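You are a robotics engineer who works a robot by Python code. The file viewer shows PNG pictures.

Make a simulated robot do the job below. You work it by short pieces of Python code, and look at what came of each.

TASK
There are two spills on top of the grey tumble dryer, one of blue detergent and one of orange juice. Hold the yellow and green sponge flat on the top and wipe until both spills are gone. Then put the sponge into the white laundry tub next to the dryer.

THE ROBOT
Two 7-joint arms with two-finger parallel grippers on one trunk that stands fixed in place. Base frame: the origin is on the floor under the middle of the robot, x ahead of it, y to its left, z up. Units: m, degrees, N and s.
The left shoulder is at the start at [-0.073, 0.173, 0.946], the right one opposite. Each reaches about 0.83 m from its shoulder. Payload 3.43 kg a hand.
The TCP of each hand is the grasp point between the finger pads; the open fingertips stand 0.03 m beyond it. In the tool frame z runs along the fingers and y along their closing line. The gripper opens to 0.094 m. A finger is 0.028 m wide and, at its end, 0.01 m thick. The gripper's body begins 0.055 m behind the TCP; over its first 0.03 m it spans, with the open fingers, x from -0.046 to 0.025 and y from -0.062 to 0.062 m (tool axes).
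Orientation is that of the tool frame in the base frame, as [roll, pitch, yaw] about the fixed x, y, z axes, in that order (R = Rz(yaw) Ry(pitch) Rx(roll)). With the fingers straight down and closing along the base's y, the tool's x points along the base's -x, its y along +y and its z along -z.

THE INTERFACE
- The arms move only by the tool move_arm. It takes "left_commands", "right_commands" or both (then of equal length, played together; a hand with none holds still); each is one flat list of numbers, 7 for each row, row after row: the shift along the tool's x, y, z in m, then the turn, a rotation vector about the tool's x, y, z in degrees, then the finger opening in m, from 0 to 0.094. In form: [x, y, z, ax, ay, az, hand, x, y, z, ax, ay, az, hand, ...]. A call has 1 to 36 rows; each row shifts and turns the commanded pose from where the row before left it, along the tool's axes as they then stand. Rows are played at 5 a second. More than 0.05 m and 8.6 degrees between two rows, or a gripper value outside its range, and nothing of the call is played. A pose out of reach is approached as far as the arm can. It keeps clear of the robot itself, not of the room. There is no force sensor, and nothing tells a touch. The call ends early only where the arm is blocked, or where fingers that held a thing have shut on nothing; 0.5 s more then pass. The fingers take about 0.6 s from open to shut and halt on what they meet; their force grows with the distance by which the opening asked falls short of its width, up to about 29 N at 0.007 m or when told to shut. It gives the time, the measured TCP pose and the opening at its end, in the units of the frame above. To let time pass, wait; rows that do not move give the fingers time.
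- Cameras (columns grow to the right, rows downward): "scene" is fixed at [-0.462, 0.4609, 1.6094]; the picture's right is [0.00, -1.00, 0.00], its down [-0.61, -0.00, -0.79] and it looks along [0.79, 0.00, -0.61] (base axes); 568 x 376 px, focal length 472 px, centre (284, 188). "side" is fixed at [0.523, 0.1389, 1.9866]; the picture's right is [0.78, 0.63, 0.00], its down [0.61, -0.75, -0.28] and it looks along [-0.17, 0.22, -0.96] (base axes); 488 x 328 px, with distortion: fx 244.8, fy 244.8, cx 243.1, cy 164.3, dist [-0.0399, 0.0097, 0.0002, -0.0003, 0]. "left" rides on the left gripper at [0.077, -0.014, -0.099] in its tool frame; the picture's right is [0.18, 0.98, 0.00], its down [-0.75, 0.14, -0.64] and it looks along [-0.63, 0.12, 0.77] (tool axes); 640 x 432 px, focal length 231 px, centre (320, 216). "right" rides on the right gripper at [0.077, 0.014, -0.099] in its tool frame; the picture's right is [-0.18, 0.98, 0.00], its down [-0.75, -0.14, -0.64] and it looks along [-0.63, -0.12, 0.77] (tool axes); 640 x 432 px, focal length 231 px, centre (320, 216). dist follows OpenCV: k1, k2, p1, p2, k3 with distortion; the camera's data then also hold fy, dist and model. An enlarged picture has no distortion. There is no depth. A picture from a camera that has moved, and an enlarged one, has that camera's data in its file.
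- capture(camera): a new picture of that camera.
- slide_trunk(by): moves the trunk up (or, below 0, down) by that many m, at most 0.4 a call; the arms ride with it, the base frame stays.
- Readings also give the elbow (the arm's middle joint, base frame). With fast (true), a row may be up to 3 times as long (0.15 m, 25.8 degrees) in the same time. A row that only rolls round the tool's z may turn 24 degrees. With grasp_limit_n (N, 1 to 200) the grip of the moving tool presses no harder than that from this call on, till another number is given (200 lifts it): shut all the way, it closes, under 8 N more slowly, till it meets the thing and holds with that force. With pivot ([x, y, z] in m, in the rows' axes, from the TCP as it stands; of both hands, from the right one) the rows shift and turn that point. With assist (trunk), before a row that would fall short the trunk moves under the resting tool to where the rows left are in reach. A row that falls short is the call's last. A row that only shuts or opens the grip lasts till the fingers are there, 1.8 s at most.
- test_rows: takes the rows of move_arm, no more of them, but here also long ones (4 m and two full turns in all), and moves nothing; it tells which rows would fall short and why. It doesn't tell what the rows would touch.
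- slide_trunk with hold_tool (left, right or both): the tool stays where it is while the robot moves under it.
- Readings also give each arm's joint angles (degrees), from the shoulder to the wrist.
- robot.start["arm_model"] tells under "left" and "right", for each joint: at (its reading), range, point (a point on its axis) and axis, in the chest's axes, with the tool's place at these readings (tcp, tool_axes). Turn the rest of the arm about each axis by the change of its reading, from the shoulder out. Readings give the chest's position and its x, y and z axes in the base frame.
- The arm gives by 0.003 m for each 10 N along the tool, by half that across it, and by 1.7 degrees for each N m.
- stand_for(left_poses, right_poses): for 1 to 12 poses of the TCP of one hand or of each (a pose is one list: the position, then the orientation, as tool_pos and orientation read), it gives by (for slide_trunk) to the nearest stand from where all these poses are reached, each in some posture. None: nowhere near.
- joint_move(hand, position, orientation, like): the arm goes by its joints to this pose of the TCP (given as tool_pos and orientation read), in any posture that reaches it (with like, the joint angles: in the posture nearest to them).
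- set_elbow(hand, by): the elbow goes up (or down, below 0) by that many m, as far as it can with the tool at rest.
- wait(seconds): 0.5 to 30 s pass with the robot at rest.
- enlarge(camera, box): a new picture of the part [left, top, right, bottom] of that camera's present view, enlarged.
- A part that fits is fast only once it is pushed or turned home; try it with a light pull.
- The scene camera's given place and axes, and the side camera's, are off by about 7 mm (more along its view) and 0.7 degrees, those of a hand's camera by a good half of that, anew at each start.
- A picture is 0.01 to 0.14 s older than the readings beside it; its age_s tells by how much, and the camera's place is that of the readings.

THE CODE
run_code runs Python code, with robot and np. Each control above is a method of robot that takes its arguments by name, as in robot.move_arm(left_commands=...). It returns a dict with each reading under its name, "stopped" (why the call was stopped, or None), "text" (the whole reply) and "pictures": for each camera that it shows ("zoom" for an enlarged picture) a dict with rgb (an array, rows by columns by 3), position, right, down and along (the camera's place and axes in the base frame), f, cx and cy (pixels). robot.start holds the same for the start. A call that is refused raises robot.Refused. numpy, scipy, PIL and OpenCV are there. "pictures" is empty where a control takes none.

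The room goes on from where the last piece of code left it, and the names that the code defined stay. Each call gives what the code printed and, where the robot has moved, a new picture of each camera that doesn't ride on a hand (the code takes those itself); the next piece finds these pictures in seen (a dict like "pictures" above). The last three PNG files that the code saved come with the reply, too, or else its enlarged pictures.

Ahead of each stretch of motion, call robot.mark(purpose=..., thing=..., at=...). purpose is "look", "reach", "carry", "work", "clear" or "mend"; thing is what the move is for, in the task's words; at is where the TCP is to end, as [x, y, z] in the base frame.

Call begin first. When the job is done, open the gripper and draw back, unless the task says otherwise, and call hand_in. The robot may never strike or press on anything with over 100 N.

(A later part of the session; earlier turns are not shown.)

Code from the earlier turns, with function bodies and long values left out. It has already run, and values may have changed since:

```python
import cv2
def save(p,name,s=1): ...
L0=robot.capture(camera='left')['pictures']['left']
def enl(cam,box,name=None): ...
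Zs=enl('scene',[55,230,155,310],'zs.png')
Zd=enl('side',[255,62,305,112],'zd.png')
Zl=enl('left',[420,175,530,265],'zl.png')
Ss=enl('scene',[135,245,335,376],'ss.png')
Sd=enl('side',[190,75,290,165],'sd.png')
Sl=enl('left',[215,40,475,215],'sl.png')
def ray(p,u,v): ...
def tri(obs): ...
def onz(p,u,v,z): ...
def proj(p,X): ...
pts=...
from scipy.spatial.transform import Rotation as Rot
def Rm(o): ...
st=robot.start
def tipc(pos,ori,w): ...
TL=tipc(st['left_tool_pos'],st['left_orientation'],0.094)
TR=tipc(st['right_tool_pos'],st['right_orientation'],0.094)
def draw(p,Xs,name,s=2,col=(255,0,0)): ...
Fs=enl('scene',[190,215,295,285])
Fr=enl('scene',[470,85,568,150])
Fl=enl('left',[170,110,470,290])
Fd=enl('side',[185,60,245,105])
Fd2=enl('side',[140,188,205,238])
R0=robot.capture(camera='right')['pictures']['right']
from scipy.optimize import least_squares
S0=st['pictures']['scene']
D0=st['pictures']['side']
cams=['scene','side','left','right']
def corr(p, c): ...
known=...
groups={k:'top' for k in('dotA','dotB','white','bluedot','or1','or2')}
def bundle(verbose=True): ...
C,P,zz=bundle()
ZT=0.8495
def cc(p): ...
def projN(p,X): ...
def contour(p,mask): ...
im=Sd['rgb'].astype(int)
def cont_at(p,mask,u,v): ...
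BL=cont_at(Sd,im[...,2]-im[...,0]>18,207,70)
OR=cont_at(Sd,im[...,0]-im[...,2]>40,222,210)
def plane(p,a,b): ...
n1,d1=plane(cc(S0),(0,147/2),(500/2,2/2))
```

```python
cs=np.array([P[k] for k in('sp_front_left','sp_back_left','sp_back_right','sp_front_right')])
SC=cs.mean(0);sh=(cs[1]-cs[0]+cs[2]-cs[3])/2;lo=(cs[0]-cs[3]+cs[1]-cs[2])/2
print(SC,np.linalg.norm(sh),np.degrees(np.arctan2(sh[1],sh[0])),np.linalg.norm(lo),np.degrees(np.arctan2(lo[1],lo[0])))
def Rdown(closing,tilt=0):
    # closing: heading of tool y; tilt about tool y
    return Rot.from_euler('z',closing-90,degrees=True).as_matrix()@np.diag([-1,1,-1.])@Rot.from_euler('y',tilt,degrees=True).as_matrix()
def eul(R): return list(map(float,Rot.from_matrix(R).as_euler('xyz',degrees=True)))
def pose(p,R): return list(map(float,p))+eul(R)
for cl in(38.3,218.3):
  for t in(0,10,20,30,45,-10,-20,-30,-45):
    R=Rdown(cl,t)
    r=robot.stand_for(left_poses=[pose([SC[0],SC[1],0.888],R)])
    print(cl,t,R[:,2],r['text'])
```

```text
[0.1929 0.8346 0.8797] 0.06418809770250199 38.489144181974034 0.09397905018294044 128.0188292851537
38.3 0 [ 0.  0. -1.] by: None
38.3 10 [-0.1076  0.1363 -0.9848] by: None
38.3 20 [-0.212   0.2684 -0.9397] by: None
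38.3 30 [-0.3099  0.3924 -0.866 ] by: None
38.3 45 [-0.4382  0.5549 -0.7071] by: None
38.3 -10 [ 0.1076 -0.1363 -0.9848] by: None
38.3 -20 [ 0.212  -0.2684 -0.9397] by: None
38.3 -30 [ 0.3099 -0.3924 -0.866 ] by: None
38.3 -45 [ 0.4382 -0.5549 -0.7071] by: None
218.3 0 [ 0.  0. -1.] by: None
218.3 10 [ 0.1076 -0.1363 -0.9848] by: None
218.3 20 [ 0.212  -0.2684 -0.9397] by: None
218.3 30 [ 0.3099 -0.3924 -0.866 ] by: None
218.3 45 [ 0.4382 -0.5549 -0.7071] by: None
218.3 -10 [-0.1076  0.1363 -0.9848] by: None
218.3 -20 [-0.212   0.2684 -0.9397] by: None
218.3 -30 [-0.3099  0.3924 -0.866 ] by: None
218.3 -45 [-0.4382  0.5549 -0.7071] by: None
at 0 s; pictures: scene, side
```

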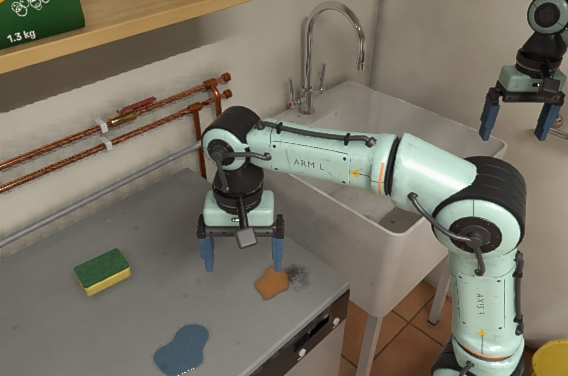

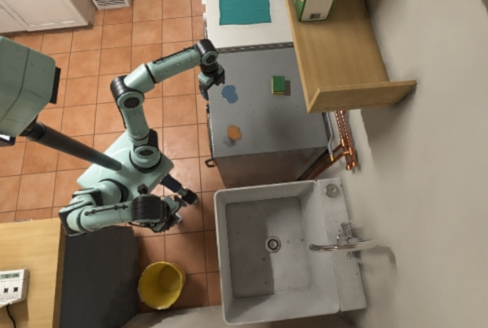

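```python
AM=st['arm_model']['left']
q0=np.array(AM['at']);PT=np.array(AM['point']);AX=np.array(AM['axis']);AX/=np.linalg.norm(AX,axis=1)[:,None];RG=np.array(AM['range'])
CHp=np.array(st['chest position']);CHR=np.array(st['chest axes']).T
def fk(q,chp=None,chr_=None,full=False):
    chp=CHp if chp is None else chp;chr_=CHR if chr_ is None else chr_
    R=np.eye(3);t=np.zeros(3);js=[]
    Rs=Rot.from_rotvec(AX*np.radians(np.array(q)-q0)[:,None]).as_matrix()
    for i in range(7):
        js.append(chp+chr_@(R@PT[i]+t))
        t=t+R@(PT[i]-Rs[i]@PT[i]);R=R@Rs[i]
    p=chp+chr_@(R@np.array(AM['tcp'])+t);Rt=chr_@R@np.array(AM['tool_axes']).T
    return (p,Rt,np.array(js)) if full else (p,Rt)
p,R,js=fk(q0,full=True);print(p,R,js)
print(np.linalg.norm(js[3]-js[1]),np.linalg.norm(js[5]-js[3]),np.linalg.norm(p-js[5]))
for e in(2,5,10,15,20,25,30,40):
    q=q0.copy();q[3]=e;j=fk(q,full=True)[2];print(e,np.linalg.norm(j[5]-j[1]))
for hd in (38.3,68,98,128.3):
  for t in(10,20,25,30,35,40,50,60):
    ax=np.array([np.sin(np.radians(hd)),-np.cos(np.radians(hd)),0])
    R=Rot.from_rotvec(ax*np.radians(t)).as_matrix()@Rdown(38.3)
    r=robot.stand_for(left_poses=[pose([SC[0],SC[1],0.888],R)])
    print(hd,t,R[:,2],round(np.linalg.norm(np.array([SC[0],SC[1],0.888])-0.205*R[:,2]-js[1]),3),r['text'])
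```

```text
[0.0429 0.5277 1.0757] [[-1.     -0.0005 -0.    ]
 [-0.0005  1.      0.0001]
 [ 0.      0.     -1.    ]] [[-0.1001  0.1206  0.7995]
 [-0.0741  0.1748  0.9458]
 [-0.0762  0.1875  1.0416]
 [-0.0676  0.2497  1.2613]
 [-0.0333  0.3404  1.2915]
 [ 0.043   0.5277  1.2806]
 [ 0.0429  0.5277  1.2106]]
0.3243478445315263 0.29975865213940095 0.20495012172788687
2 0.6211886553556181
5 0.622552622068573
10 0.6238789079289198
15 0.6240194451433982
20 0.622973957375443
25 0.6207444367712794
30 0.6173351404897383
40 0.6070055251943082
38.3 10 [ 0.1363  0.1076 -0.9848] 0.696 by: None
38.3 20 [ 0.2684  0.212  -0.9397] 0.666 by: None
38.3 25 [ 0.3317  0.2619 -0.9063] 0.651 by: None
38.3 30 [ 0.3924  0.3099 -0.866 ] 0.636 by: None
38.3 35 [ 0.4501  0.3555 -0.8192] 0.622 by: None
38.3 40 [ 0.5044  0.3984 -0.766 ] 0.609 by: 0.1
38.3 50 [ 0.6012  0.4748 -0.6428] 0.585 by: 0.1
38.3 60 [ 0.6796  0.5367 -0.5   ] 0.566 by: 0.1
68 10 [ 0.065   0.161  -0.9848] 0.691 by: None
68 20 [ 0.1281  0.3171 -0.9397] 0.656 by: None
68 25 [ 0.1583  0.3918 -0.9063] 0.638 by: None
68 30 [ 0.1873  0.4636 -0.866 ] 0.621 by: None
68 35 [ 0.2149  0.5318 -0.8192] 0.604 by: 0.1
68 40 [ 0.2408  0.596  -0.766 ] 0.588 by: 0.1
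68 50 [ 0.287   0.7103 -0.6428] 0.56 by: 0.1
68 60 [ 0.3244  0.803  -0.5   ] 0.536 by: 0.1
98 10 [-0.0242  0.172  -0.9848] 0.696 by: None
98 20 [-0.0476  0.3387 -0.9397] 0.666 by: None
98 25 [-0.0588  0.4185 -0.9063] 0.651 by: None
98 30 [-0.0696  0.4951 -0.866 ] 0.637 by: None
98 35 [-0.0798  0.568  -0.8192] 0.623 by: None
98 40 [-0.0895  0.6365 -0.766 ] 0.609 by: 0.1
98 50 [-0.1066  0.7586 -0.6428] 0.586 by: 0.1
98 60 [-0.1205  0.8576 -0.5   ] 0.567 by: 0.1
128.3 10 [-0.1076  0.1363 -0.9848] 0.71 by: None
128.3 20 [-0.212   0.2684 -0.9397] 0.693 by: None
128.3 25 [-0.2619  0.3317 -0.9063] 0.685 by: None
128.3 30 [-0.3099  0.3924 -0.866 ] 0.678 by: None
128.3 35 [-0.3555  0.4501 -0.8192] 0.671 by: None
128.3 40 [-0.3984  0.5044 -0.766 ] 0.664 by: None
128.3 50 [-0.4748  0.6012 -0.6428] 0.653 by: None
128.3 60 [-0.5367  0.6796 -0.5   ] 0.644 by: None
at 0 s; pictures: scene, side
```

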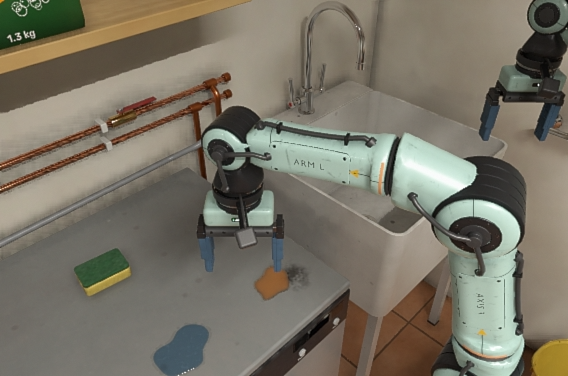

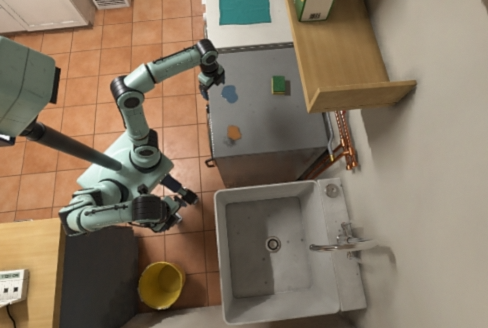

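```python
def rows_from(p0,R0_,path):
    out=[];p=np.array(p0,float);R=R0_
    for pn,Rn,w in path:
        d=R.T@(np.array(pn)-p);rv=Rot.from_matrix(R.T@Rn).as_rotvec(degrees=True)
        out+=list(map(float,d))+list(map(float,rv))+[float(w)];p=np.array(pn);R=Rn
    return out
pL=np.array(st['left_tool_pos']);RL=Rm(st['left_orientation'])
ul=np.array([np.cos(np.radians(128.2)),np.sin(np.radians(128.2)),0])
def grasp(delta,tilt,off,clear=0.008):
    R=Rdown(38.2-delta,tilt);t=np.radians(tilt)
    h=R[:,2].copy();h[2]=0;h/=np.linalg.norm(h)
    ahead=0.03*np.sin(t)-0.014*np.cos(t)
    p=SC-ul*off-h*ahead;p[2]=ZT+clear+0.03*np.cos(t)+0.014*np.sin(t)
    return p,R
for off in(0,0.01,0.02):
  for delta in(0,5,10,15,20,25):
    s=''
    for tilt in(35,40,45,50,55,60,65):
        p,R=grasp(delta,tilt,off)
        r=robot.stand_for(left_poses=[pose(p,R)])
        w=p-0.205*R[:,2]-js[1]
        s+=f" | {tilt}: {np.linalg.norm(w):.3f} {np.linalg.norm(w[:2]):.3f} {r['text'][4:]}"
    print(off,delta,s)
p,R=grasp(15,45,0.01)
print(robot.test_rows(left_commands=rows_from(pL,RL,[(p,R,0.094)]))['text'])
```

```text
0 0  | 35: 0.669 0.659 None | 40: 0.661 0.654 None | 45: 0.654 0.649 None | 50: 0.648 0.644 None | 55: 0.643 0.641 None | 60: 0.639 0.637 None | 65: 0.635 0.635 None
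0 5  | 35: 0.659 0.649 None | 40: 0.650 0.642 None | 45: 0.642 0.636 None | 50: 0.634 0.630 None | 55: 0.628 0.625 None | 60: 0.622 0.621 None | 65: 0.618 0.618 None
0 10  | 35: 0.650 0.640 None | 40: 0.639 0.631 None | 45: 0.630 0.623 None | 50: 0.621 0.617 None | 55: 0.613 0.610 0.1 | 60: 0.607 0.605 0.1 | 65: 0.601 0.601 0.1
0 15  | 35: 0.641 0.631 None | 40: 0.629 0.621 None | 45: 0.618 0.612 0.1 | 50: 0.608 0.604 0.1 | 55: 0.599 0.596 0.1 | 60: 0.592 0.590 0.1 | 65: 0.585 0.585 0.1
0 20  | 35: 0.633 0.623 None | 40: 0.620 0.611 0.1 | 45: 0.607 0.601 0.1 | 50: 0.596 0.592 0.1 | 55: 0.586 0.583 0.1 | 60: 0.577 0.576 0.1 | 65: 0.570 0.570 0.1
0 25  | 35: 0.625 0.615 None | 40: 0.611 0.603 0.1 | 45: 0.598 0.591 0.1 | 50: 0.585 0.581 0.1 | 55: 0.574 0.571 0.1 | 60: 0.564 0.563 0.1 | 65: 0.556 0.556 0.1
0.01 0  | 35: 0.665 0.656 None | 40: 0.658 0.650 None | 45: 0.652 0.646 None | 50: 0.646 0.641 None | 55: 0.641 0.638 None | 60: 0.636 0.635 None | 65: 0.633 0.633 None
0.01 5  | 35: 0.656 0.646 None | 40: 0.647 0.639 None | 45: 0.639 0.633 None | 50: 0.632 0.627 None | 55: 0.625 0.623 None | 60: 0.620 0.619 None | 65: 0.616 0.615 None
0.01 10  | 35: 0.646 0.636 None | 40: 0.636 0.628 None | 45: 0.627 0.620 None | 50: 0.618 0.614 0.1 | 55: 0.611 0.608 0.1 | 60: 0.604 0.603 0.1 | 65: 0.599 0.598 0.1
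0.01 15  | 35: 0.637 0.627 None | 40: 0.626 0.618 None | 45: 0.615 0.609 0.1 | 50: 0.605 0.601 0.1 | 55: 0.596 0.594 0.1 | 60: 0.589 0.587 0.1 | 65: 0.583 0.582 0.1
0.01 20  | 35: 0.629 0.619 None | 40: 0.616 0.608 0.1 | 45: 0.604 0.598 0.1 | 50: 0.593 0.588 0.1 | 55: 0.583 0.580 0.1 | 60: 0.575 0.573 0.1 | 65: 0.567 0.567 0.1
0.01 25  | 35: 0.622 0.611 0.1 | 40: 0.607 0.599 0.1 | 45: 0.594 0.588 0.1 | 50: 0.582 0.577 0.1 | 55: 0.571 0.568 0.1 | 60: 0.561 0.560 0.1 | 65: 0.553 0.553 0.1
0.02 0  | 35: 0.662 0.653 None | 40: 0.655 0.647 None | 45: 0.649 0.643 None | 50: 0.643 0.639 None | 55: 0.638 0.636 None | 60: 0.634 0.633 None | 65: 0.631 0.631 None
0.02 5  | 35: 0.652 0.643 None | 40: 0.644 0.636 None | 45: 0.636 0.630 None | 50: 0.629 0.625 None | 55: 0.623 0.620 None | 60: 0.618 0.616 None | 65: 0.614 0.613 0.1
0.02 10  | 35: 0.643 0.633 None | 40: 0.633 0.625 None | 45: 0.624 0.617 None | 50: 0.615 0.611 0.1 | 55: 0.608 0.605 0.1 | 60: 0.602 0.600 0.1 | 65: 0.597 0.596 0.1
0.02 15  | 35: 0.634 0.624 None | 40: 0.622 0.614 0.1 | 45: 0.612 0.606 0.1 | 50: 0.602 0.598 0.1 | 55: 0.594 0.591 0.1 | 60: 0.586 0.585 0.1 | 65: 0.580 0.580 0.1
0.02 20  | 35: 0.626 0.615 None | 40: 0.613 0.604 0.1 | 45: 0.601 0.594 0.1 | 50: 0.590 0.585 0.1 | 55: 0.580 0.577 0.1 | 60: 0.572 0.570 0.1 | 65: 0.565 0.564 0.1
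0.02 25  | 35: 0.618 0.608 0.1 | 40: 0.604 0.595 0.1 | 45: 0.591 0.584 0.1 | 50: 0.579 0.574 0.1 | 55: 0.568 0.565 0.1 | 60: 0.558 0.557 0.1 | 65: 0.551 0.550 0.1
every row is in reach
at 0 s; pictures: scene, side
```

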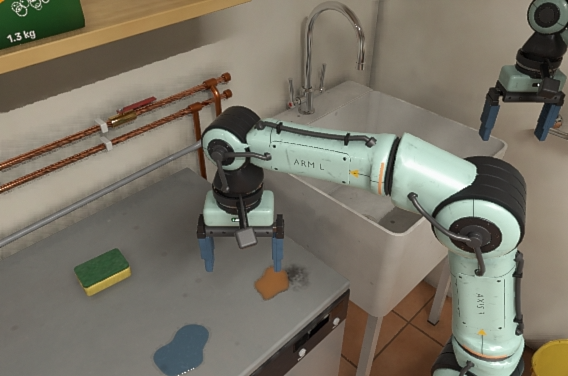

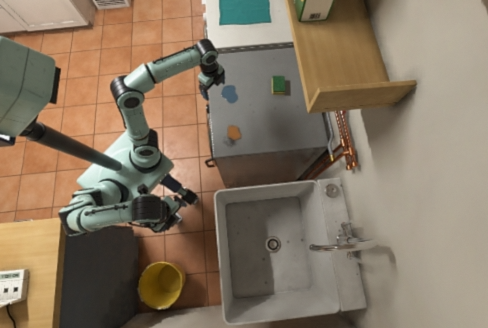

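```python
EA=np.array([1,1,0])/np.sqrt(2);EB=np.array([-1,1,0])/np.sqrt(2)
def ab(a,b,z): return a*EA+b*EB+np.array([0,0,z])
def toab(p): p=np.array(p);return np.stack([p@EA,p@EB,p[...,2]],-1)
print('blue',toab(BL).min(0),toab(BL).max(0),'orange',toab(OR).min(0),toab(OR).max(0),'sponge',toab(SC))
# rail ends on the finger pads, tool frame
for (u,v,y) in((932,533,0.0455),(1003,405,0.0455),(270,278,-0.0455),(285,431,-0.0455)):
    o,d=ray(cc(Fl),u/2,v/2);o=RL.T@(o-pL);d=RL.T@d;print('rail',o+d*(y-o[1])/d[1])
from scipy.spatial.transform import Slerp
def ease(n,k=0.3):
    t=np.linspace(0,1,2001);v=np.clip(np.minimum(t,1-t)/k,0,1);s=np.cumsum(v);s=(s-s[0])/(s[-1]-s[0])
    return np.interp(np.arange(1,n+1)/n,t,s)
def seg(p0,R0_,p1,R1,n,w,k=0.3):
    sl=Slerp([0,1],Rot.from_matrix([R0_,R1]))
    return [(p0+(p1-p0)*s,sl(min(s,1)).as_matrix(),w) for s in ease(n,k)]
def padpose(c,closing,tilt,clear):
    # c: xy of the middle of the pads' part that lies below the sponge's top
    R=Rdown(closing,tilt);t=np.radians(tilt)
    xs,zs=np.meshgrid(np.linspace(-.014,.014,57),np.linspace(-.02,.03,101))
    hz=clear+0.03*np.cos(t)+0.014*np.sin(t)
    hh=hz-zs*np.cos(t)+xs*np.sin(t);uu=zs*np.sin(t)+xs*np.cos(t)
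    ahead=uu[hh<0.0305].mean()
    h=np.array([np.cos(np.radians(closing+90)),np.sin(np.radians(closing+90)),0])
    p=np.array([c[0],c[1],0])-h*ahead;p[2]=ZT+hz
    return p,R
SH=js[1]
def wd(p,R): return float(np.linalg.norm(p-0.205*R[:,2]-SH))
G,GR=padpose(SC,20.2,46,0.010);print(G,wd(G,GR))
PG=G-0.06*GR[:,2]
app=seg(pL,RL,PG,GR,14,0.094,0.25)
desc=seg(PG,GR,G,GR,5,0.094)
def rake(c0,c1,cl0,cl1,t0,t1,n):
    return [padpose(c0+(c1-c0)*s,cl0+(cl1-cl0)*s,t0+(t1-t0)*s,0.010)+(0.094,) for s in ease(n)]
rk=rake(SC,ab(0.58,0.455,0),20.2,42,46,0,12)
print([round(wd(p,R),3) for p,R,w in app+desc+rk])
print(robot.test_rows(left_commands=rows_from(pL,RL,app+desc+rk))['text'])
rr=np.array(rows_from(pL,RL,app)).reshape(-1,7);print(np.linalg.norm(rr[:,:3],axis=1),np.linalg.norm(rr[:,3:6],axis=1))
```

```text
blue [0.4271 0.3842 0.8495] [0.5098 0.4888 0.8495] orange [0.4375 0.1804 0.8495] [0.5044 0.258  0.8495] sponge [0.7266 0.4537 0.8797]
rail [-0.0105  0.0455  0.0055]
rail [0.0131 0.0455 0.0042]
rail [ 0.0149 -0.0455  0.0019]
rail [-0.0092 -0.0455  0.0048]
[0.1969 0.8239 0.8904] 0.6099068814771506
[0.501, 0.504, 0.511, 0.519, 0.527, 0.536, 0.544, 0.553, 0.562, 0.571, 0.58, 0.587, 0.591, 0.593, 0.594, 0.598, 0.603, 0.608, 0.61, 0.61, 0.61, 0.61, 0.61, 0.61, 0.609, 0.608, 0.606, 0.604, 0.601, 0.6, 0.599]
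every row is in reach
[0.0047 0.0139 0.0231 0.0312 0.0324 0.0324 0.0324 0.0324 0.0324 0.0324
 0.0312 0.0231 0.0138 0.0046] [1.1224 3.3516 5.5808 7.5275 7.8022 7.8022 7.8022 7.8022 7.8022 7.8022
 7.5197 5.5652 3.336  1.1068]
at 0 s; pictures: scene, side
```

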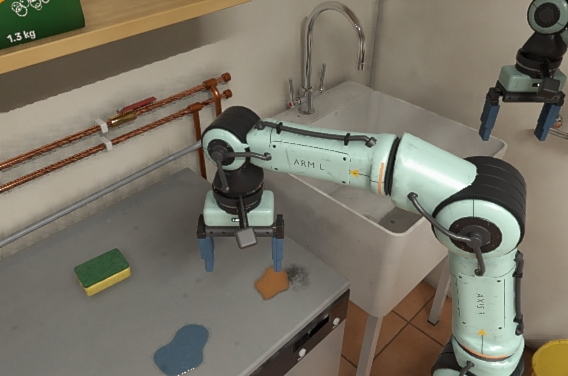

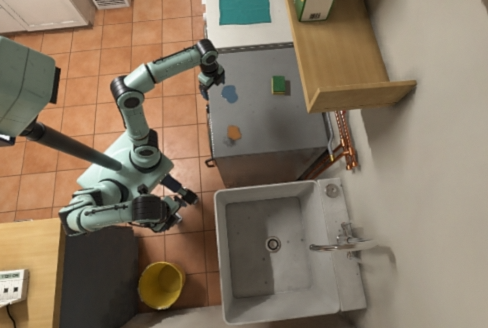

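```python
cur={'p':pL.copy(),'R':RL.copy()}
def go(path,**kw):
    r=robot.move_arm(left_commands=rows_from(cur['p'],cur['R'],path),**kw)
    cur['p'],cur['R']=np.array(path[-1][0]),path[-1][1]
    cur['r']=r
    print(r['text'])
    print('stopped',r['stopped'],'err',np.array(r['left_tool_pos'])-cur['p'],Rot.from_matrix(Rm(r['left_orientation'])@cur['R'].T).as_rotvec(degrees=True))
    return r
def cap(cam,name=None,s=2):
    p=robot.capture(camera=cam)['pictures'][cam];p['cam']=cam
    if name: save(p,name,s)
    return p
def enl(cam,box,name=None,s=2):
    p=robot.enlarge(camera=cam,box=[int(b) for b in box])['pictures']['zoom'];p['cam']=cam
    if name: save(p,name,s)
    return p
robot.mark(purpose='reach',thing='yellow and green sponge',at=list(map(float,G)))
r=go(app)
L1=cap('left','left.png')
```

```text
time: 3.5
left_tool_pos: [0.2106, 0.7835, 0.9298]
left_orientation: [-179.8, -45.9, 110.1]
left_width: 0.0939
left_joint angles: [43.9, 32.5, -14.5, 49.3, -40.0, 55.0, -107.0]
left_elbow: [0.0989, 0.4004, 1.1077]
right_tool_pos: [0.2952, 0.0362, 1.1537]
right_orientation: [180.0, 0.0, -180.0]
right_width: 0.0942
right_joint angles: [-46.0, 27.7, 10.0, 49.5, -26.3, 112.0, 45.3]
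right_elbow: [0.0985, -0.1395, 1.2207]
left joints allow a turn about the tool's z of: [70.0, -300.0]
trunk travel left (down, up): [-0.224, 0.111]
chest position: [-0.1036, 0.0014, 0.951]
chest axes: [[0.9846, 0.0, -0.1748], [0.0, 1.0, 0.0], [0.1748, 0.0, 0.9846]]
stopped None err [-0.0012  0.0001 -0.0023] [-0.1418  0.0961  0.0437]
at 3 s; pictures: scene, side, left.png
```

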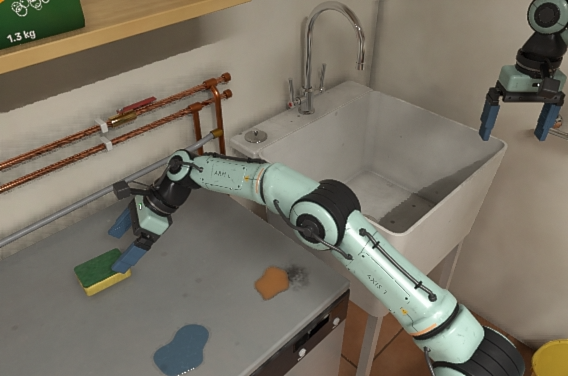

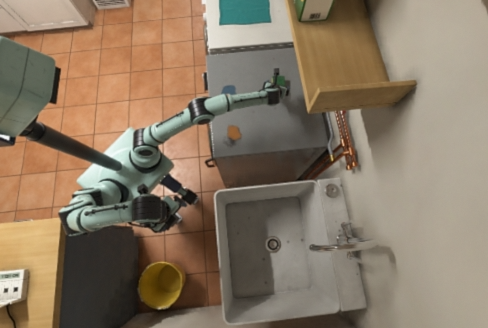

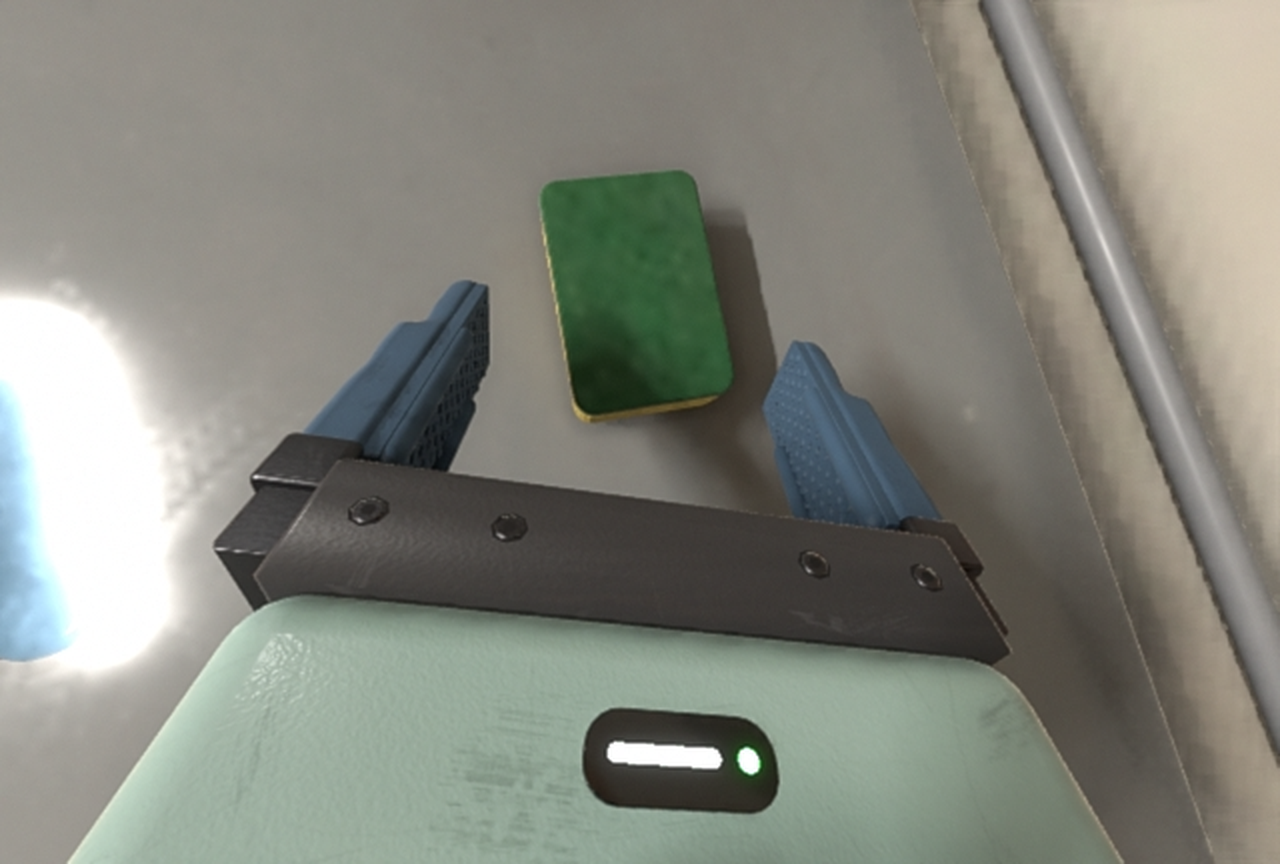

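```python
T1=tipc(r['left_tool_pos'],r['left_orientation'],0.094)
Z1=enl('left',[215,70,425,220]);draw(cc(Z1),list(cs)+list(T1.values()),'a.png')
Z1s=enl('scene',[60,200,180,305]);draw(cc(Z1s),list(cs)+list(T1.values())+[c-[0,0,0.0307] for c in cs],'b.png')
Z1d=enl('side',[255,65,305,112]);draw(cc(Z1d),list(cs)+list(T1.values()),'c.png')
```

```text
at 3 s; pictures: a.png, b.png, c.png
```

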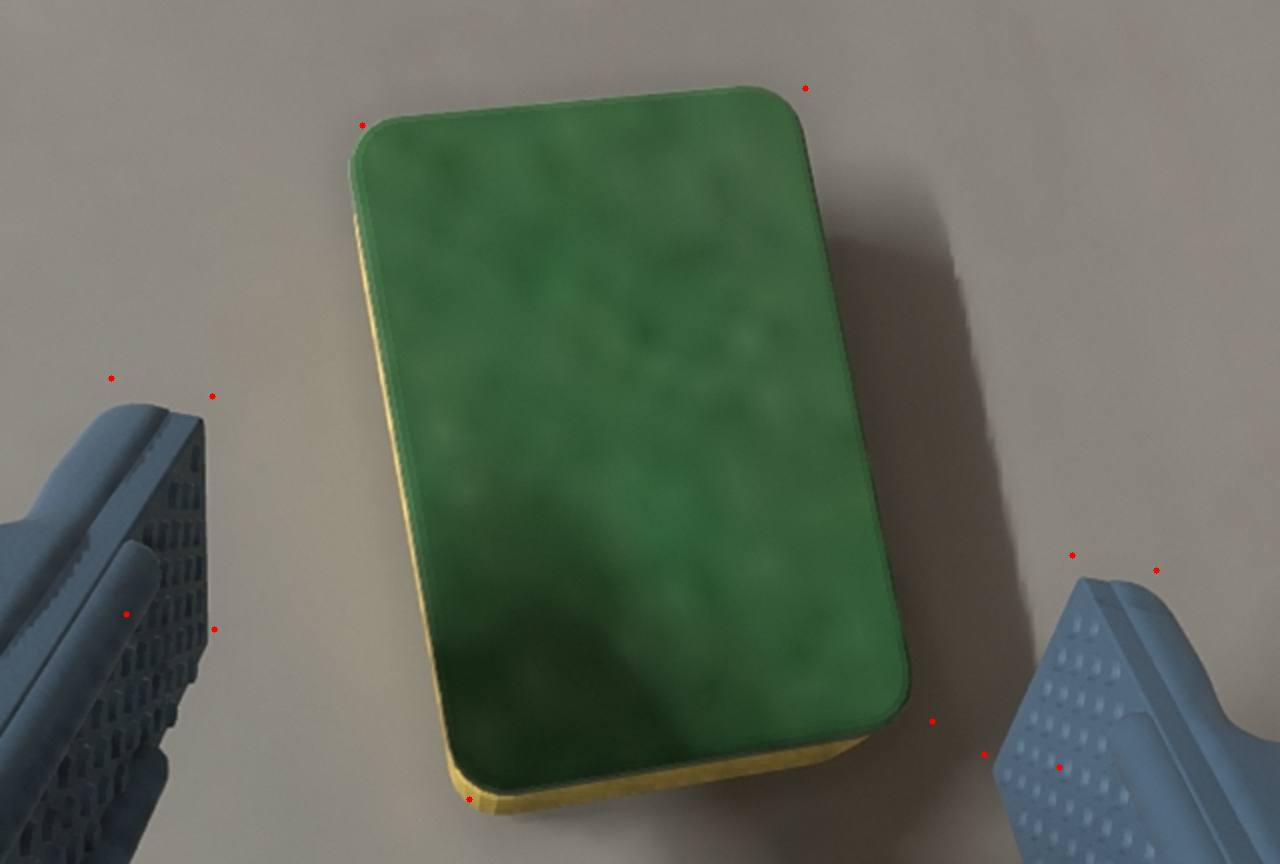

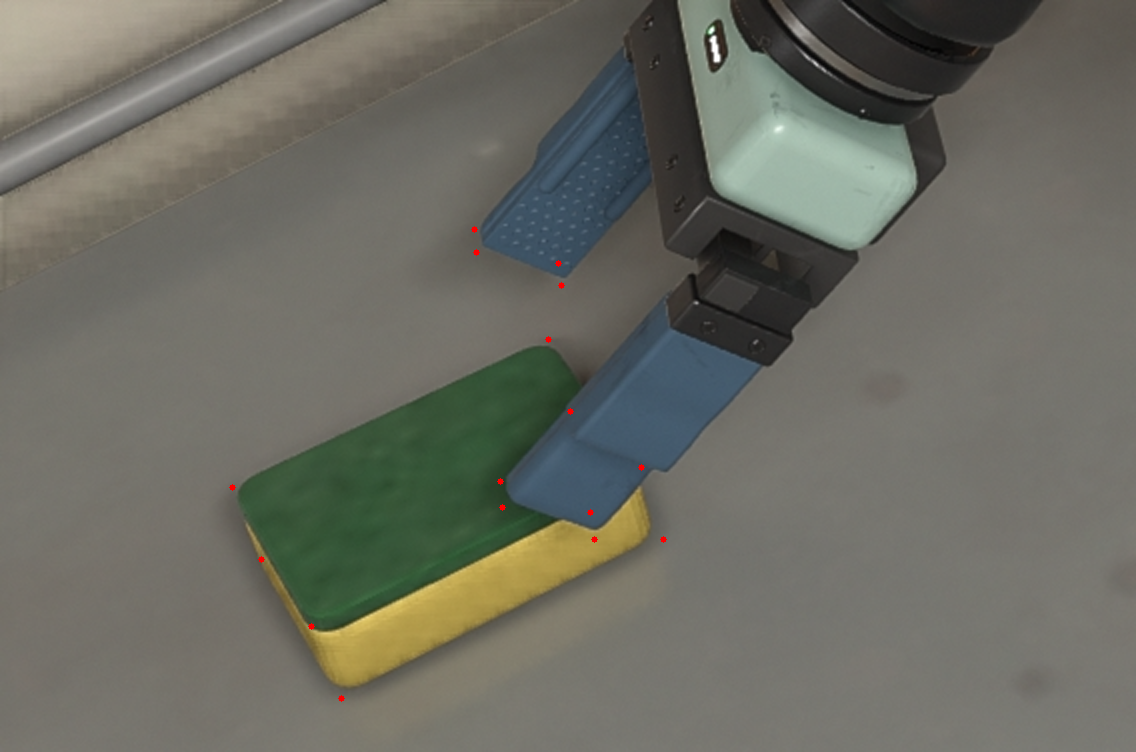

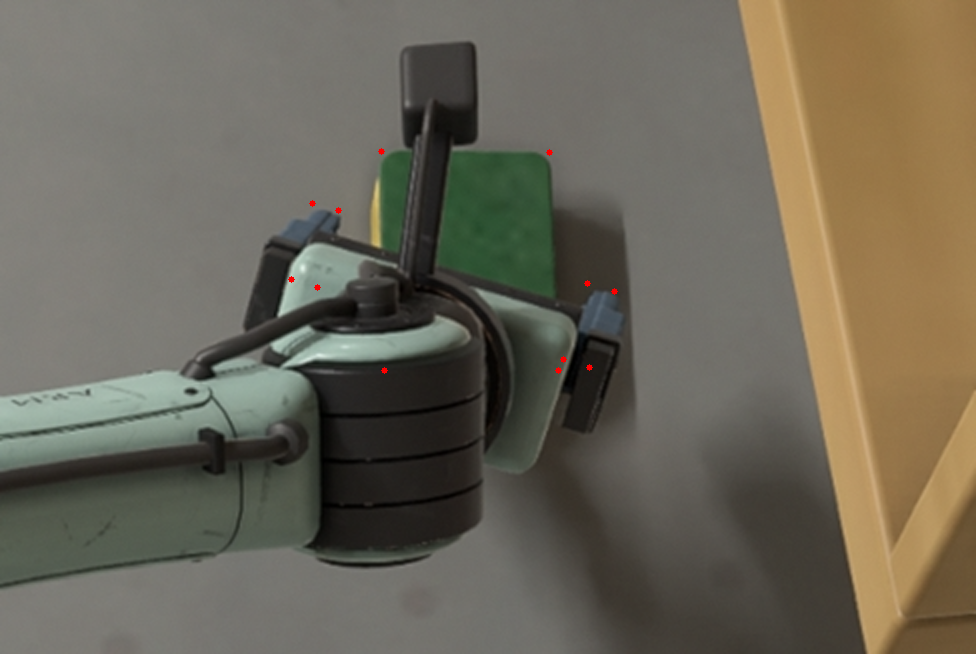

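```python
r1=robot.capture(camera='left');print({k:v for k,v in r1.items() if k.startswith('left_')})
PL0=(pL,RL);PR0=(np.array(st['right_tool_pos']),Rm(st['right_orientation']));PL1=(np.array(r['left_tool_pos']),Rm(r['left_orientation']))
print('cam in tool',PL1[1].T@(Z1['position']-PL1[0]),RL.T@(L0['position']-pL))
tips=[
(Fs,246,610,PL0,1,1),(Fs,909,612,PL0,1,-1),(Fs,269,466,PL0,-1,1),
(Fr,213,647,PR0,1,1),(Fr,809,649,PR0,1,-1),(Fr,738,560,PR0,-1,-1),
(Fl,317,187,PL0,1,-1),(Fl,320,356,PL0,-1,-1),(Fl,968,305,PL0,1,1),(Fl,902,447,PL0,-1,1),
(Fd,613,360,PL0,-1,1),(Fd,405,577,PL0,-1,-1),(Fd2,663,251,PR0,-1,1),
(R0,456,346,PR0,1,-1),(R0,490,417,PR0,-1,-1),(R0,787,290,PR0,1,1),(R0,786,372,PR0,-1,1),
(Z1,204,418,PL1,1,-1),(Z1,208,644,PL1,-1,-1),(Z1,1083,577,PL1,1,1),(Z1,992,768,PL1,-1,1),
(Z1s,482,244,PL1,1,1),(Z1s,566,277,PL1,-1,1),(Z1d,340,217,PL1,1,-1),(Z1d,591,290,PL1,1,1)]
pts['sp_front_left'].append((Z1,343/2,121/2));pts['sp_back_left'].append((Z1,795/2,82/2))
pts['sp_back_right'].append((Z1,917/2,718/2));pts['sp_front_right'].append((Z1,455/2,797/2))
def bundle2():
    names=list(pts)
    X0=np.array([P.get(k,tri(pts[k])[0]) for k in names])
    def res(x):
        C={n:x[6*i:6*i+6] for i,n in enumerate(cams)}
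        zs={'top':x[24],'sp':x[25],'floor':0};tl=x[26]
        X=x[27:].reshape(-1,3);r=[(tl-0.03)/0.003]
        for n in cams:
            s=1 if n in('scene','side') else 0.6
            r+=list(C[n][:3]/(np.array([.005,.005,.01])*s))+list(C[n][3:]/(np.radians(.5)*s))
        cache={}
        def e(p,u,v,Xw,sig):
            if id(p) not in cache: cache[id(p)]=corr(p,C[p['cam']])
            q=cache[id(p)];d=np.linalg.norm(Xw-q['position'])
            return (proj(q,Xw)-[u,v])/np.hypot(0.7,sig*q['f']/d)
        for p,u,v,(pp,RR),sx,sy in tips: r+=list(e(p,u/2,v/2,pp+RR@np.array([sx*.014,sy*.047,tl]),0.0007))
        for k,Xw in zip(names,X):
            for p,u,v in pts[k]: r+=list(e(p,u,v,Xw,0.001))
            if k in groups: r.append((Xw[2]-zs[groups[k]])/0.0003)
        return np.array(r)
    x0=np.r_[np.concatenate([C[n] for n in cams]),0.85,0.88,0.03,X0.ravel()]
    s=least_squares(res,x0,x_scale=0.01,loss='soft_l1',f_scale=2)
    sd=np.sqrt(np.diag(np.linalg.inv(s.jac.T@s.jac)))
    Cn={n:s.x[6*i:6*i+6] for i,n in enumerate(cams)};Pn=dict(zip(names,s.x[27:].reshape(-1,3)))
    for n in cams: print(n,Cn[n][:3],np.degrees(Cn[n][3:]))
    print('z,tip',s.x[24:27],sd[24:27],'cost',s.cost,len(s.fun)-len(s.x),np.abs(s.fun).max())
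    for k in names: print(k,Pn[k])
    return Cn,Pn,s.x[24:27]
C2,P2,zz2=bundle2()
```

```text
{}
cam in tool [ 0.0782 -0.0143 -0.1015] [ 0.0788 -0.0142 -0.0981]
scene [-0.0011  0.0011  0.0053] [-0.7277 -0.006  -0.0194]
side [ 0.0015 -0.001   0.0106] [-0.2307 -0.2486  0.1413]
left [-0.0003  0.0053 -0.0006] [ 0.1524  0.2524 -0.3421]
right [ 0.0029 -0.0001  0.0111] [-0.0492  0.0831 -0.0399]
z,tip [0.8509 0.8814 0.0274] [0.0016 0.0013 0.0011] cost 32.737281536288336 99 2.9885670555618753
dotA [0.0335 0.5477 0.851 ]
dotB [0.1807 0.6385 0.8509]
white [0.1466 0.5728 0.8509]
bluedot [-0.0126  0.6713  0.8509]
or1 [0.1322 0.499  0.8509]
or2 [0.1697 0.5238 0.8509]
sp_front_left [0.1372 0.8509 0.8814]
sp_back_left [0.1872 0.8904 0.8814]
sp_back_right [0.2452 0.817  0.8814]
sp_front_right [0.1949 0.7765 0.8815]
dotC [0.143  0.6601 0.851 ]
dotD [0.255  0.7248 0.851 ]
drain [0.6831 0.1997 0.5504]
tubdot1 [0.4866 0.2286 0.5592]
tubdot2 [0.6877 0.1061 0.5552]
at 3 s; pictures: none, as the robot has not moved
```

```python
C,P=C2,P2
cs=np.array([P[k] for k in('sp_front_left','sp_back_left','sp_back_right','sp_front_right')])
SC1=cs.mean(0)+np.array([0.0008,0,0])+ul*0.003
G,GR=padpose(SC1,20.2,46,0.0105);print(G,wd(G,GR))
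r=go(seg(cur['p'],cur['R'],G,GR,5,0.094))
L2=cap('left','left.png');enl('scene',[50,200,190,310],'b.png');
```

```text
[0.194  0.8254 0.8909] 0.6097379324449511
time: 5.1
left_tool_pos: [0.194, 0.8253, 0.8899]
left_orientation: [-180.0, -45.9, 110.2]
left_width: 0.0939
left_joint angles: [51.2, 42.4, -12.2, 36.7, -35.9, 54.2, -112.2]
left_elbow: [0.0938, 0.4273, 1.0553]
right_tool_pos: [0.2952, 0.0362, 1.1537]
right_orientation: [180.0, 0.0, -180.0]
right_width: 0.0942
right_joint angles: [-46.0, 27.7, 10.0, 49.5, -26.3, 112.0, 45.3]
right_elbow: [0.0985, -0.1395, 1.2207]
left joints allow a turn about the tool's z of: [60.0, -300.0]
trunk travel left (down, up): [-0.224, 0.111]
chest position: [-0.1036, 0.0014, 0.951]
chest axes: [[0.9846, 0.0, -0.1748], [0.0, 1.0, 0.0], [0.1748, 0.0, 0.9846]]
stopped None err [-0.     -0.0001 -0.001 ] [-0.0938 -0.0345  0.    ]
at 5 s; pictures: scene, side, left.png, b.png
```

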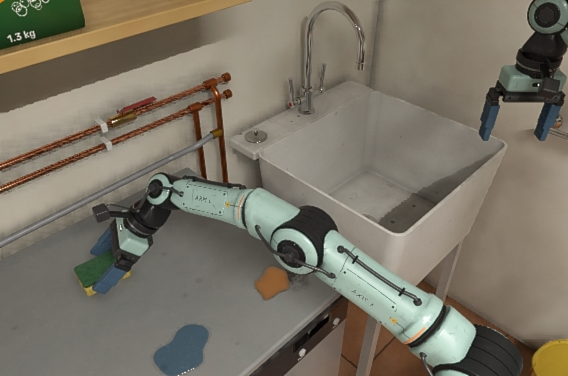

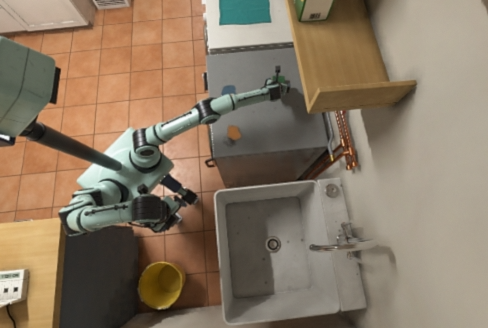

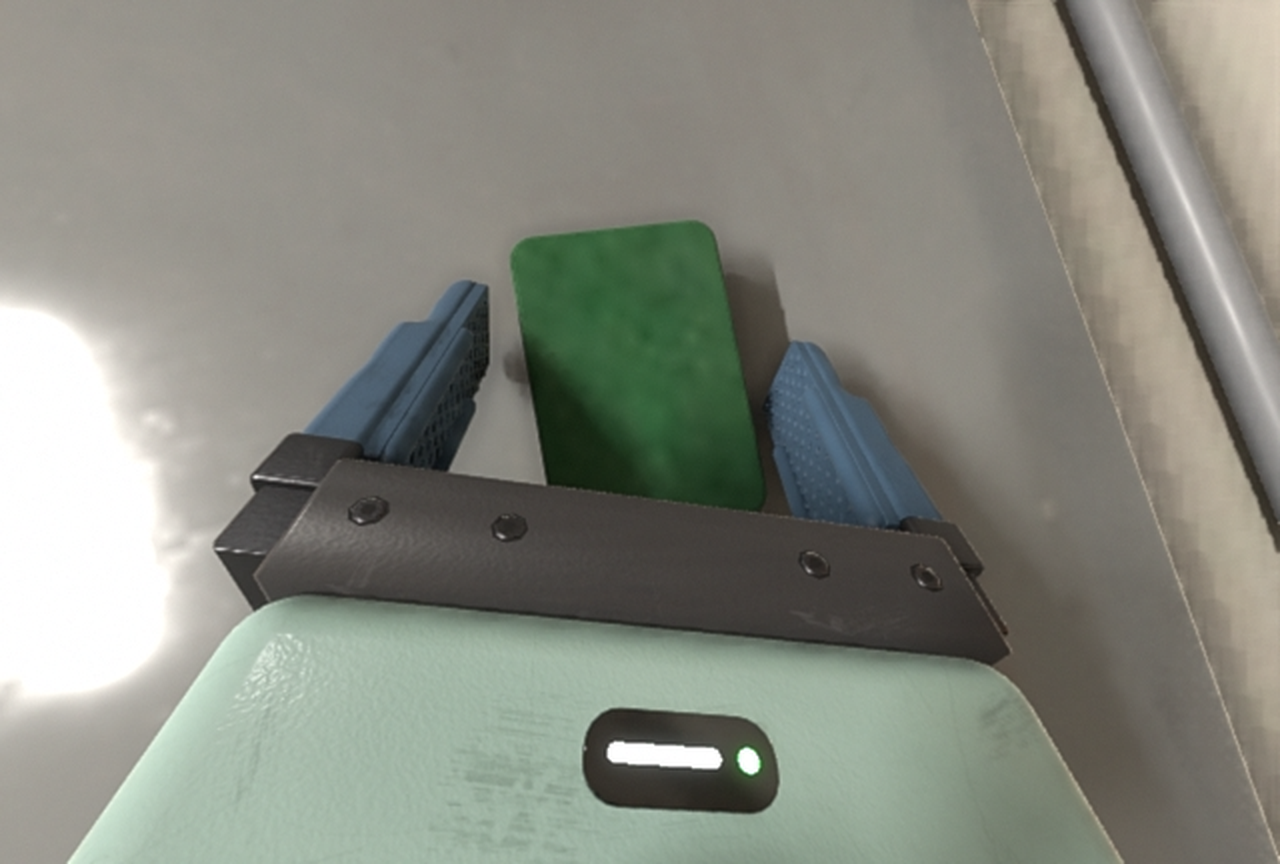

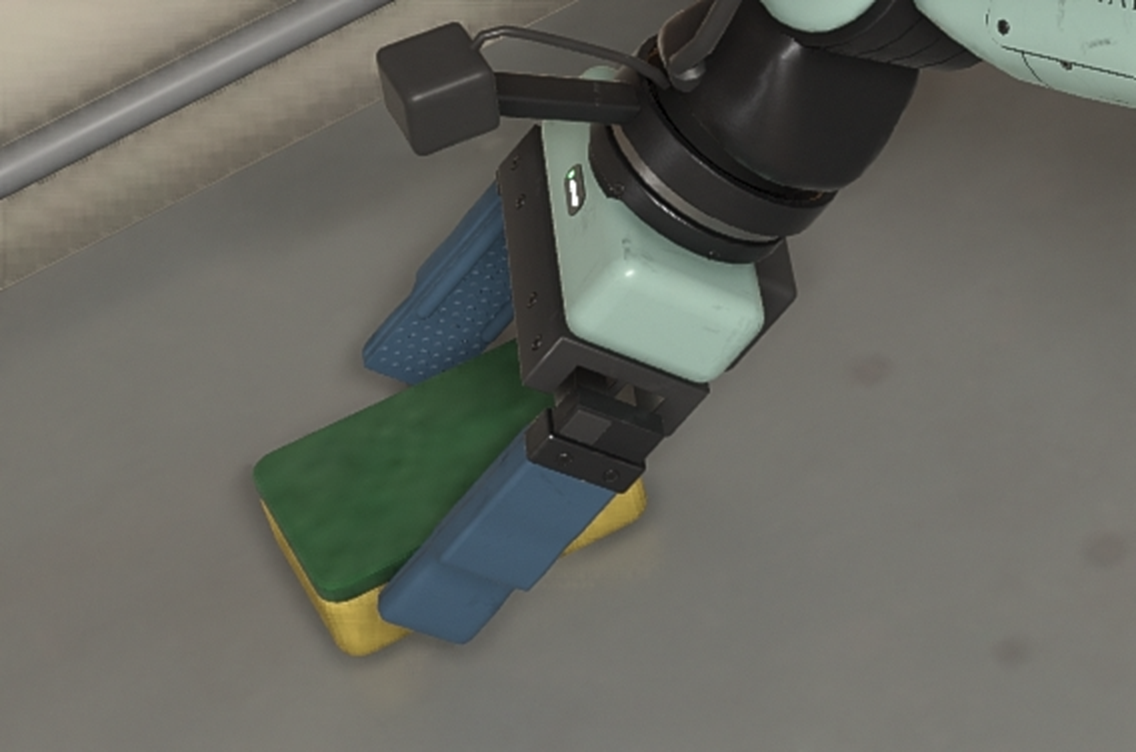

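```python
def sim(path,p0,R0_,mu=1.0,N=250):
    x=np.array([cs.mean(0)[0],cs.mean(0)[1],np.radians(38.3)]);c2=0.0305**2
    def cont(p,R,w):
        out=[]
        xs,zs=np.meshgrid(np.linspace(-.014,.014,15),np.linspace(-.02,.0274,48))
        for sy in(1,-1):
            Q=p+np.stack([xs.ravel(),np.full(xs.size,sy*w/2),zs.ravel()],1)@R.T
            Q=Q[Q[:,2]<0.881];u=np.cross([0,0,1],R[:,1]);t=Q@u
            out+=[Q[t.argmin(),:2],Q[t.argmax(),:2]]
        return np.array(out)
    prev=cont(p0,R0_,0.094);anch=[None]*4;log=[]
    for p,R,w in path:
        nx=cont(p,R,w)
        for s in np.linspace(0,1,N):
            Q=prev+(nx-prev)*s;n=np.array([np.cos(x[2]),np.sin(x[2])]);t=np.array([-n[1],n[0]]);W=np.zeros(3)
            for i in range(4):
                sg=1 if i<2 else -1;d=Q[i]-x[:2];pen=0.032-sg*(d@n)
                if pen<=0: anch[i]=None;continue
                if anch[i] is None: anch[i]=d@t
                ft=np.clip(d@t-anch[i],-mu*pen,mu*pen);anch[i]=d@t-ft
                F=-sg*n*pen+t*ft;W+=[F[0],F[1],(d[0]*F[1]-d[1]*F[0])/c2]
            x+=0.25*W
        prev=nx;u=np.cross([0,0,1],R[:,1])[:2]
        log.append((round(np.degrees(x[2]-np.arctan2(R[1,1],R[0,1])),1),round(float((x[:2]-nx.mean(0))@u)*1000,1)))
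    return x,log
def rake2(end,mid,cl1,n=12,pw=1.0,w1=0.094):
    out=[]
    for s in ease(n):
        c=(1-s)**2*SC1+2*s*(1-s)*mid+s*s*end
        out.append(padpose(c,20.2+(cl1-20.2)*s**pw,46*(1-s),0.0105-0.002*s)+(0.094+(w1-0.094)*s,))
    return out
for (a,b) in((0.58,0.455),(0.575,0.47),(0.57,0.48)):
  for cl1 in(30,38,45):
    for db in(0,0.015):
        end=ab(a,b,0);mid=(SC1+end)/2+EB*db
        pa=rake2(end,mid,cl1);x,log=sim(pa,cur['p'],cur['R'])
        print(a,b,cl1,db,'wd',round(max(wd(p,R) for p,R,w in pa),3),[(float(l[0]),l[1]) for l in log[3::2]])
```

```text
0.58 0.455 30 0 wd 0.609 [(-2.1, 15.1), (-15.7, 21.7), (-31.5, 29.0), (-32.5, 28.2), (-32.7, 27.8)]
0.58 0.455 30 0.015 wd 0.609 [(-0.8, 13.2), (-9.7, 17.1), (-27.7, 25.9), (-32.4, 28.2), (-32.7, 28.8)]
0.58 0.455 38 0 wd 0.609 [(-2.1, 14.8), (-13.8, 20.3), (-31.5, 28.7), (-32.5, 27.9), (-32.7, 27.6)]
0.58 0.455 38 0.015 wd 0.61 [(-0.7, 12.8), (-7.5, 15.5), (-20.9, 21.8), (-32.4, 26.8), (-32.8, 26.5)]
0.58 0.455 45 0 wd 0.611 [(-2.0, 14.5), (-12.0, 19.0), (-25.8, 25.4), (-32.4, 27.7), (-32.7, 27.3)]
0.58 0.455 45 0.015 wd 0.613 [(-0.7, 12.4), (-5.4, 14.0), (-14.2, 17.8), (-26.9, 23.6), (-32.7, 26.2)]
0.575 0.47 30 0 wd 0.609 [(-1.3, 14.1), (-9.8, 17.7), (-23.6, 24.2), (-32.4, 27.6), (-32.7, 27.2)]
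0.575 0.47 30 0.015 wd 0.609 [(-0.5, 12.4), (-4.3, 13.5), (-14.2, 17.9), (-29.7, 25.2), (-32.8, 26.4)]
0.575 0.47 38 0 wd 0.609 [(-1.3, 13.7), (-7.4, 16.1), (-15.8, 19.5), (-25.8, 23.8), (-30.1, 25.6)]
0.575 0.47 38 0.015 wd 0.61 [(-0.4, 12.0), (-1.9, 11.8), (-6.0, 12.9), (-13.0, 15.6), (-16.5, 17.1)]
0.575 0.47 45 0 wd 0.611 [(-1.2, 13.3), (-5.2, 14.5), (-8.4, 15.1), (-10.1, 14.8), (-10.4, 14.4)]
0.575 0.47 45 0.015 wd 0.614 [(-0.4, 11.7), (-0.5, 10.7), (-0.5, 9.5), (-0.5, 8.2), (-0.6, 7.7)]
0.57 0.48 30 0 wd 0.609 [(-1.0, 13.4), (-6.1, 15.2), (-14.0, 18.5), (-24.5, 23.0), (-29.3, 25.1)]
0.57 0.48 30 0.015 wd 0.609 [(-0.4, 12.1), (-1.1, 11.4), (-5.2, 12.5), (-13.4, 15.8), (-17.6, 17.7)]
0.57 0.48 38 0 wd 0.609 [(-0.9, 13.1), (-3.4, 13.4), (-5.0, 13.1), (-5.3, 12.0), (-5.2, 11.4)]
0.57 0.48 38 0.015 wd 0.61 [(-0.4, 11.7), (-0.5, 10.7), (-0.5, 9.5), (-1.4, 8.6), (-2.0, 8.5)]
0.57 0.48 45 0 wd 0.61 [(-0.7, 12.7), (-0.9, 11.7), (-0.4, 10.2), (-0.2, 8.8), (-0.0, 8.2)]
0.57 0.48 45 0.015 wd 0.613 [(-0.4, 11.4), (-0.4, 10.3), (-0.4, 9.1), (-0.3, 7.7), (-0.1, 7.1)]
at 5 s; pictures: none, as the robot has not moved
```

```python
def bez(Ps,n,k=0.3):
    t=np.linspace(0,1,801)[:,None]
    from scipy.special import comb
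    m=len(Ps)-1;B=sum(comb(m,i)*(1-t)**(m-i)*t**i*np.array(Ps[i]) for i in range(m+1))
    L=np.r_[0,np.cumsum(np.linalg.norm(np.diff(B,axis=0),axis=1))];L/=L[-1]
    e=ease(n,k);return np.stack([np.interp(e,L,B[:,j]) for j in range(3)],1),e
def rake3(end,k,cl1,n=14,db=0.005,w1=0.094):
    s0=SC1*[1,1,0];B,e=bez([s0,s0+ul*k,(s0+end)/2+EB*db+EA*0.03,end],n);out=[]
    for c in B:
        s=np.clip(((s0-c)@EA+0.0)/((s0-end)@EA),0,1)
        out.append(padpose(c,20.2+(cl1-20.2)*s,46*(1-s**1.2),0.0105-0.002*s)+(0.094+(w1-0.094)*s,))
    return out
for (a,b) in((0.575,0.475),(0.57,0.485),(0.575,0.49)):
  for cl1 in(38,45):
    for k,db in((0.025,0.012),(0.035,0.015)):
        pa=rake3(ab(a,b,0),k,cl1,db=db);x,log=sim(pa,cur['p'],cur['R'])
        print(a,b,cl1,k,'wd',round(max(wd(p,R) for p,R,w in pa),3),round(wd(*pa[-1][:2]),3),[(float(l[0]),l[1]) for l in log[3::2]])
```

```text
0.575 0.475 38 0.025 wd 0.611 0.604 [(12.9, -6.6), (-0.3, 1.4), (-0.3, 0.6), (-0.2, -0.6), (-0.1, -2.0), (-0.0, -2.6)]
0.575 0.475 38 0.035 wd 0.612 0.604 [(16.5, -13.0), (-0.1, -2.5), (-0.2, -3.4), (-0.2, -4.7), (-0.1, -6.0), (0.0, -5.9)]
0.575 0.475 45 0.025 wd 0.611 0.604 [(12.6, -6.7), (-0.2, 1.1), (-0.2, 0.3), (-0.2, -1.0), (-0.1, -2.3), (-0.0, -2.9)]
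0.575 0.475 45 0.035 wd 0.612 0.604 [(16.3, -13.1), (-0.1, -2.7), (-0.2, -3.7), (-0.1, -4.9), (0.0, -3.9), (0.0, -3.3)]
0.57 0.485 38 0.025 wd 0.611 0.605 [(14.0, -7.6), (-0.2, 1.4), (-0.2, 0.3), (-0.2, -1.0), (-0.1, -2.3), (-0.0, -2.9)]
0.57 0.485 38 0.035 wd 0.612 0.605 [(16.9, -13.9), (2.6, -4.4), (-0.2, -3.5), (-0.1, -4.7), (0.0, -4.8), (0.0, -4.3)]
0.57 0.485 45 0.025 wd 0.611 0.605 [(13.8, -7.8), (-0.2, 1.0), (-0.2, -0.1), (-0.1, -1.4), (-0.0, -2.6), (0.0, -2.8)]
0.57 0.485 45 0.035 wd 0.612 0.605 [(16.7, -14.0), (3.1, -4.9), (-0.1, -3.7), (0.0, -3.8), (0.0, -2.7), (0.0, -2.1)]
0.575 0.49 38 0.025 wd 0.612 0.612 [(15.3, -9.2), (-0.1, 0.8), (-0.2, -0.2), (-0.1, -1.5), (-0.1, -2.8), (-0.0, -3.3)]
0.575 0.49 38 0.035 wd 0.612 0.612 [(18.0, -15.1), (7.1, -7.4), (-0.1, -3.4), (-0.1, -4.7), (0.0, -3.6), (0.0, -3.1)]
0.575 0.49 45 0.025 wd 0.613 0.612 [(15.0, -9.3), (0.0, 0.3), (-0.1, -0.6), (-0.1, -1.8), (0.1, -2.1), (0.0, -1.5)]
0.575 0.49 45 0.035 wd 0.614 0.612 [(17.8, -15.2), (7.5, -7.9), (-0.1, -3.6), (0.0, -3.7), (0.1, -2.5), (0.0, -2.0)]
at 5 s; pictures: none, as the robot has not moved
```

```python
pa=rake3(ab(0.575,0.475,0),0.023,45,n=14,db=0.012)
rr=np.array(rows_from(cur['p'],cur['R'],pa)).reshape(-1,7);print(np.linalg.norm(rr[:,:3],axis=1).max(),np.linalg.norm(rr[:,3:6],axis=1).max())
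t=robot.test_rows(left_commands=rr.ravel().tolist())['text'];print(t)
assert t.startswith('every row')
robot.mark(purpose='work',thing='yellow and green sponge, drawn into reach',at=list(map(float,pa[-1][0])))
r=go(pa)
L3=cap('left','left.png');Z3=enl('scene',[60,235,220,376],'b.png');Z3d=enl('side',[215,60,295,120],'c.png')
```

```text
0.01592569511049859 6.20720157506222
every row is in reach
time: 8.3
left_tool_pos: [0.0702, 0.7439, 0.8868]
left_orientation: [179.9, 0.0, 135.2]
left_width: 0.0939
left_joint angles: [78.7, 34.6, 5.7, 41.1, 1.3, 82.5, -121.2]
left_elbow: [-0.0013, 0.4522, 1.0952]
right_tool_pos: [0.2951, 0.0363, 1.1537]
right_orientation: [180.0, 0.0, -180.0]
right_width: 0.0942
right_joint angles: [-46.0, 27.7, 10.0, 49.5, -26.3, 112.0, 45.3]
right_elbow: [0.0985, -0.1395, 1.2207]
left joints allow a turn about the tool's z of: [50.0, -300.0]
trunk travel left (down, up): [-0.224, 0.111]
chest position: [-0.1037, 0.0014, 0.951]
chest axes: [[0.9846, 0.0, -0.1747], [0.0, 1.0, 0.0], [0.1747, 0.0, 0.9846]]
stopped None err [-0.0005  0.0014 -0.0012] [ 0.0708 -0.0706  0.2   ]
at 9 s; pictures: scene, side, left.png, b.png, c.png
```

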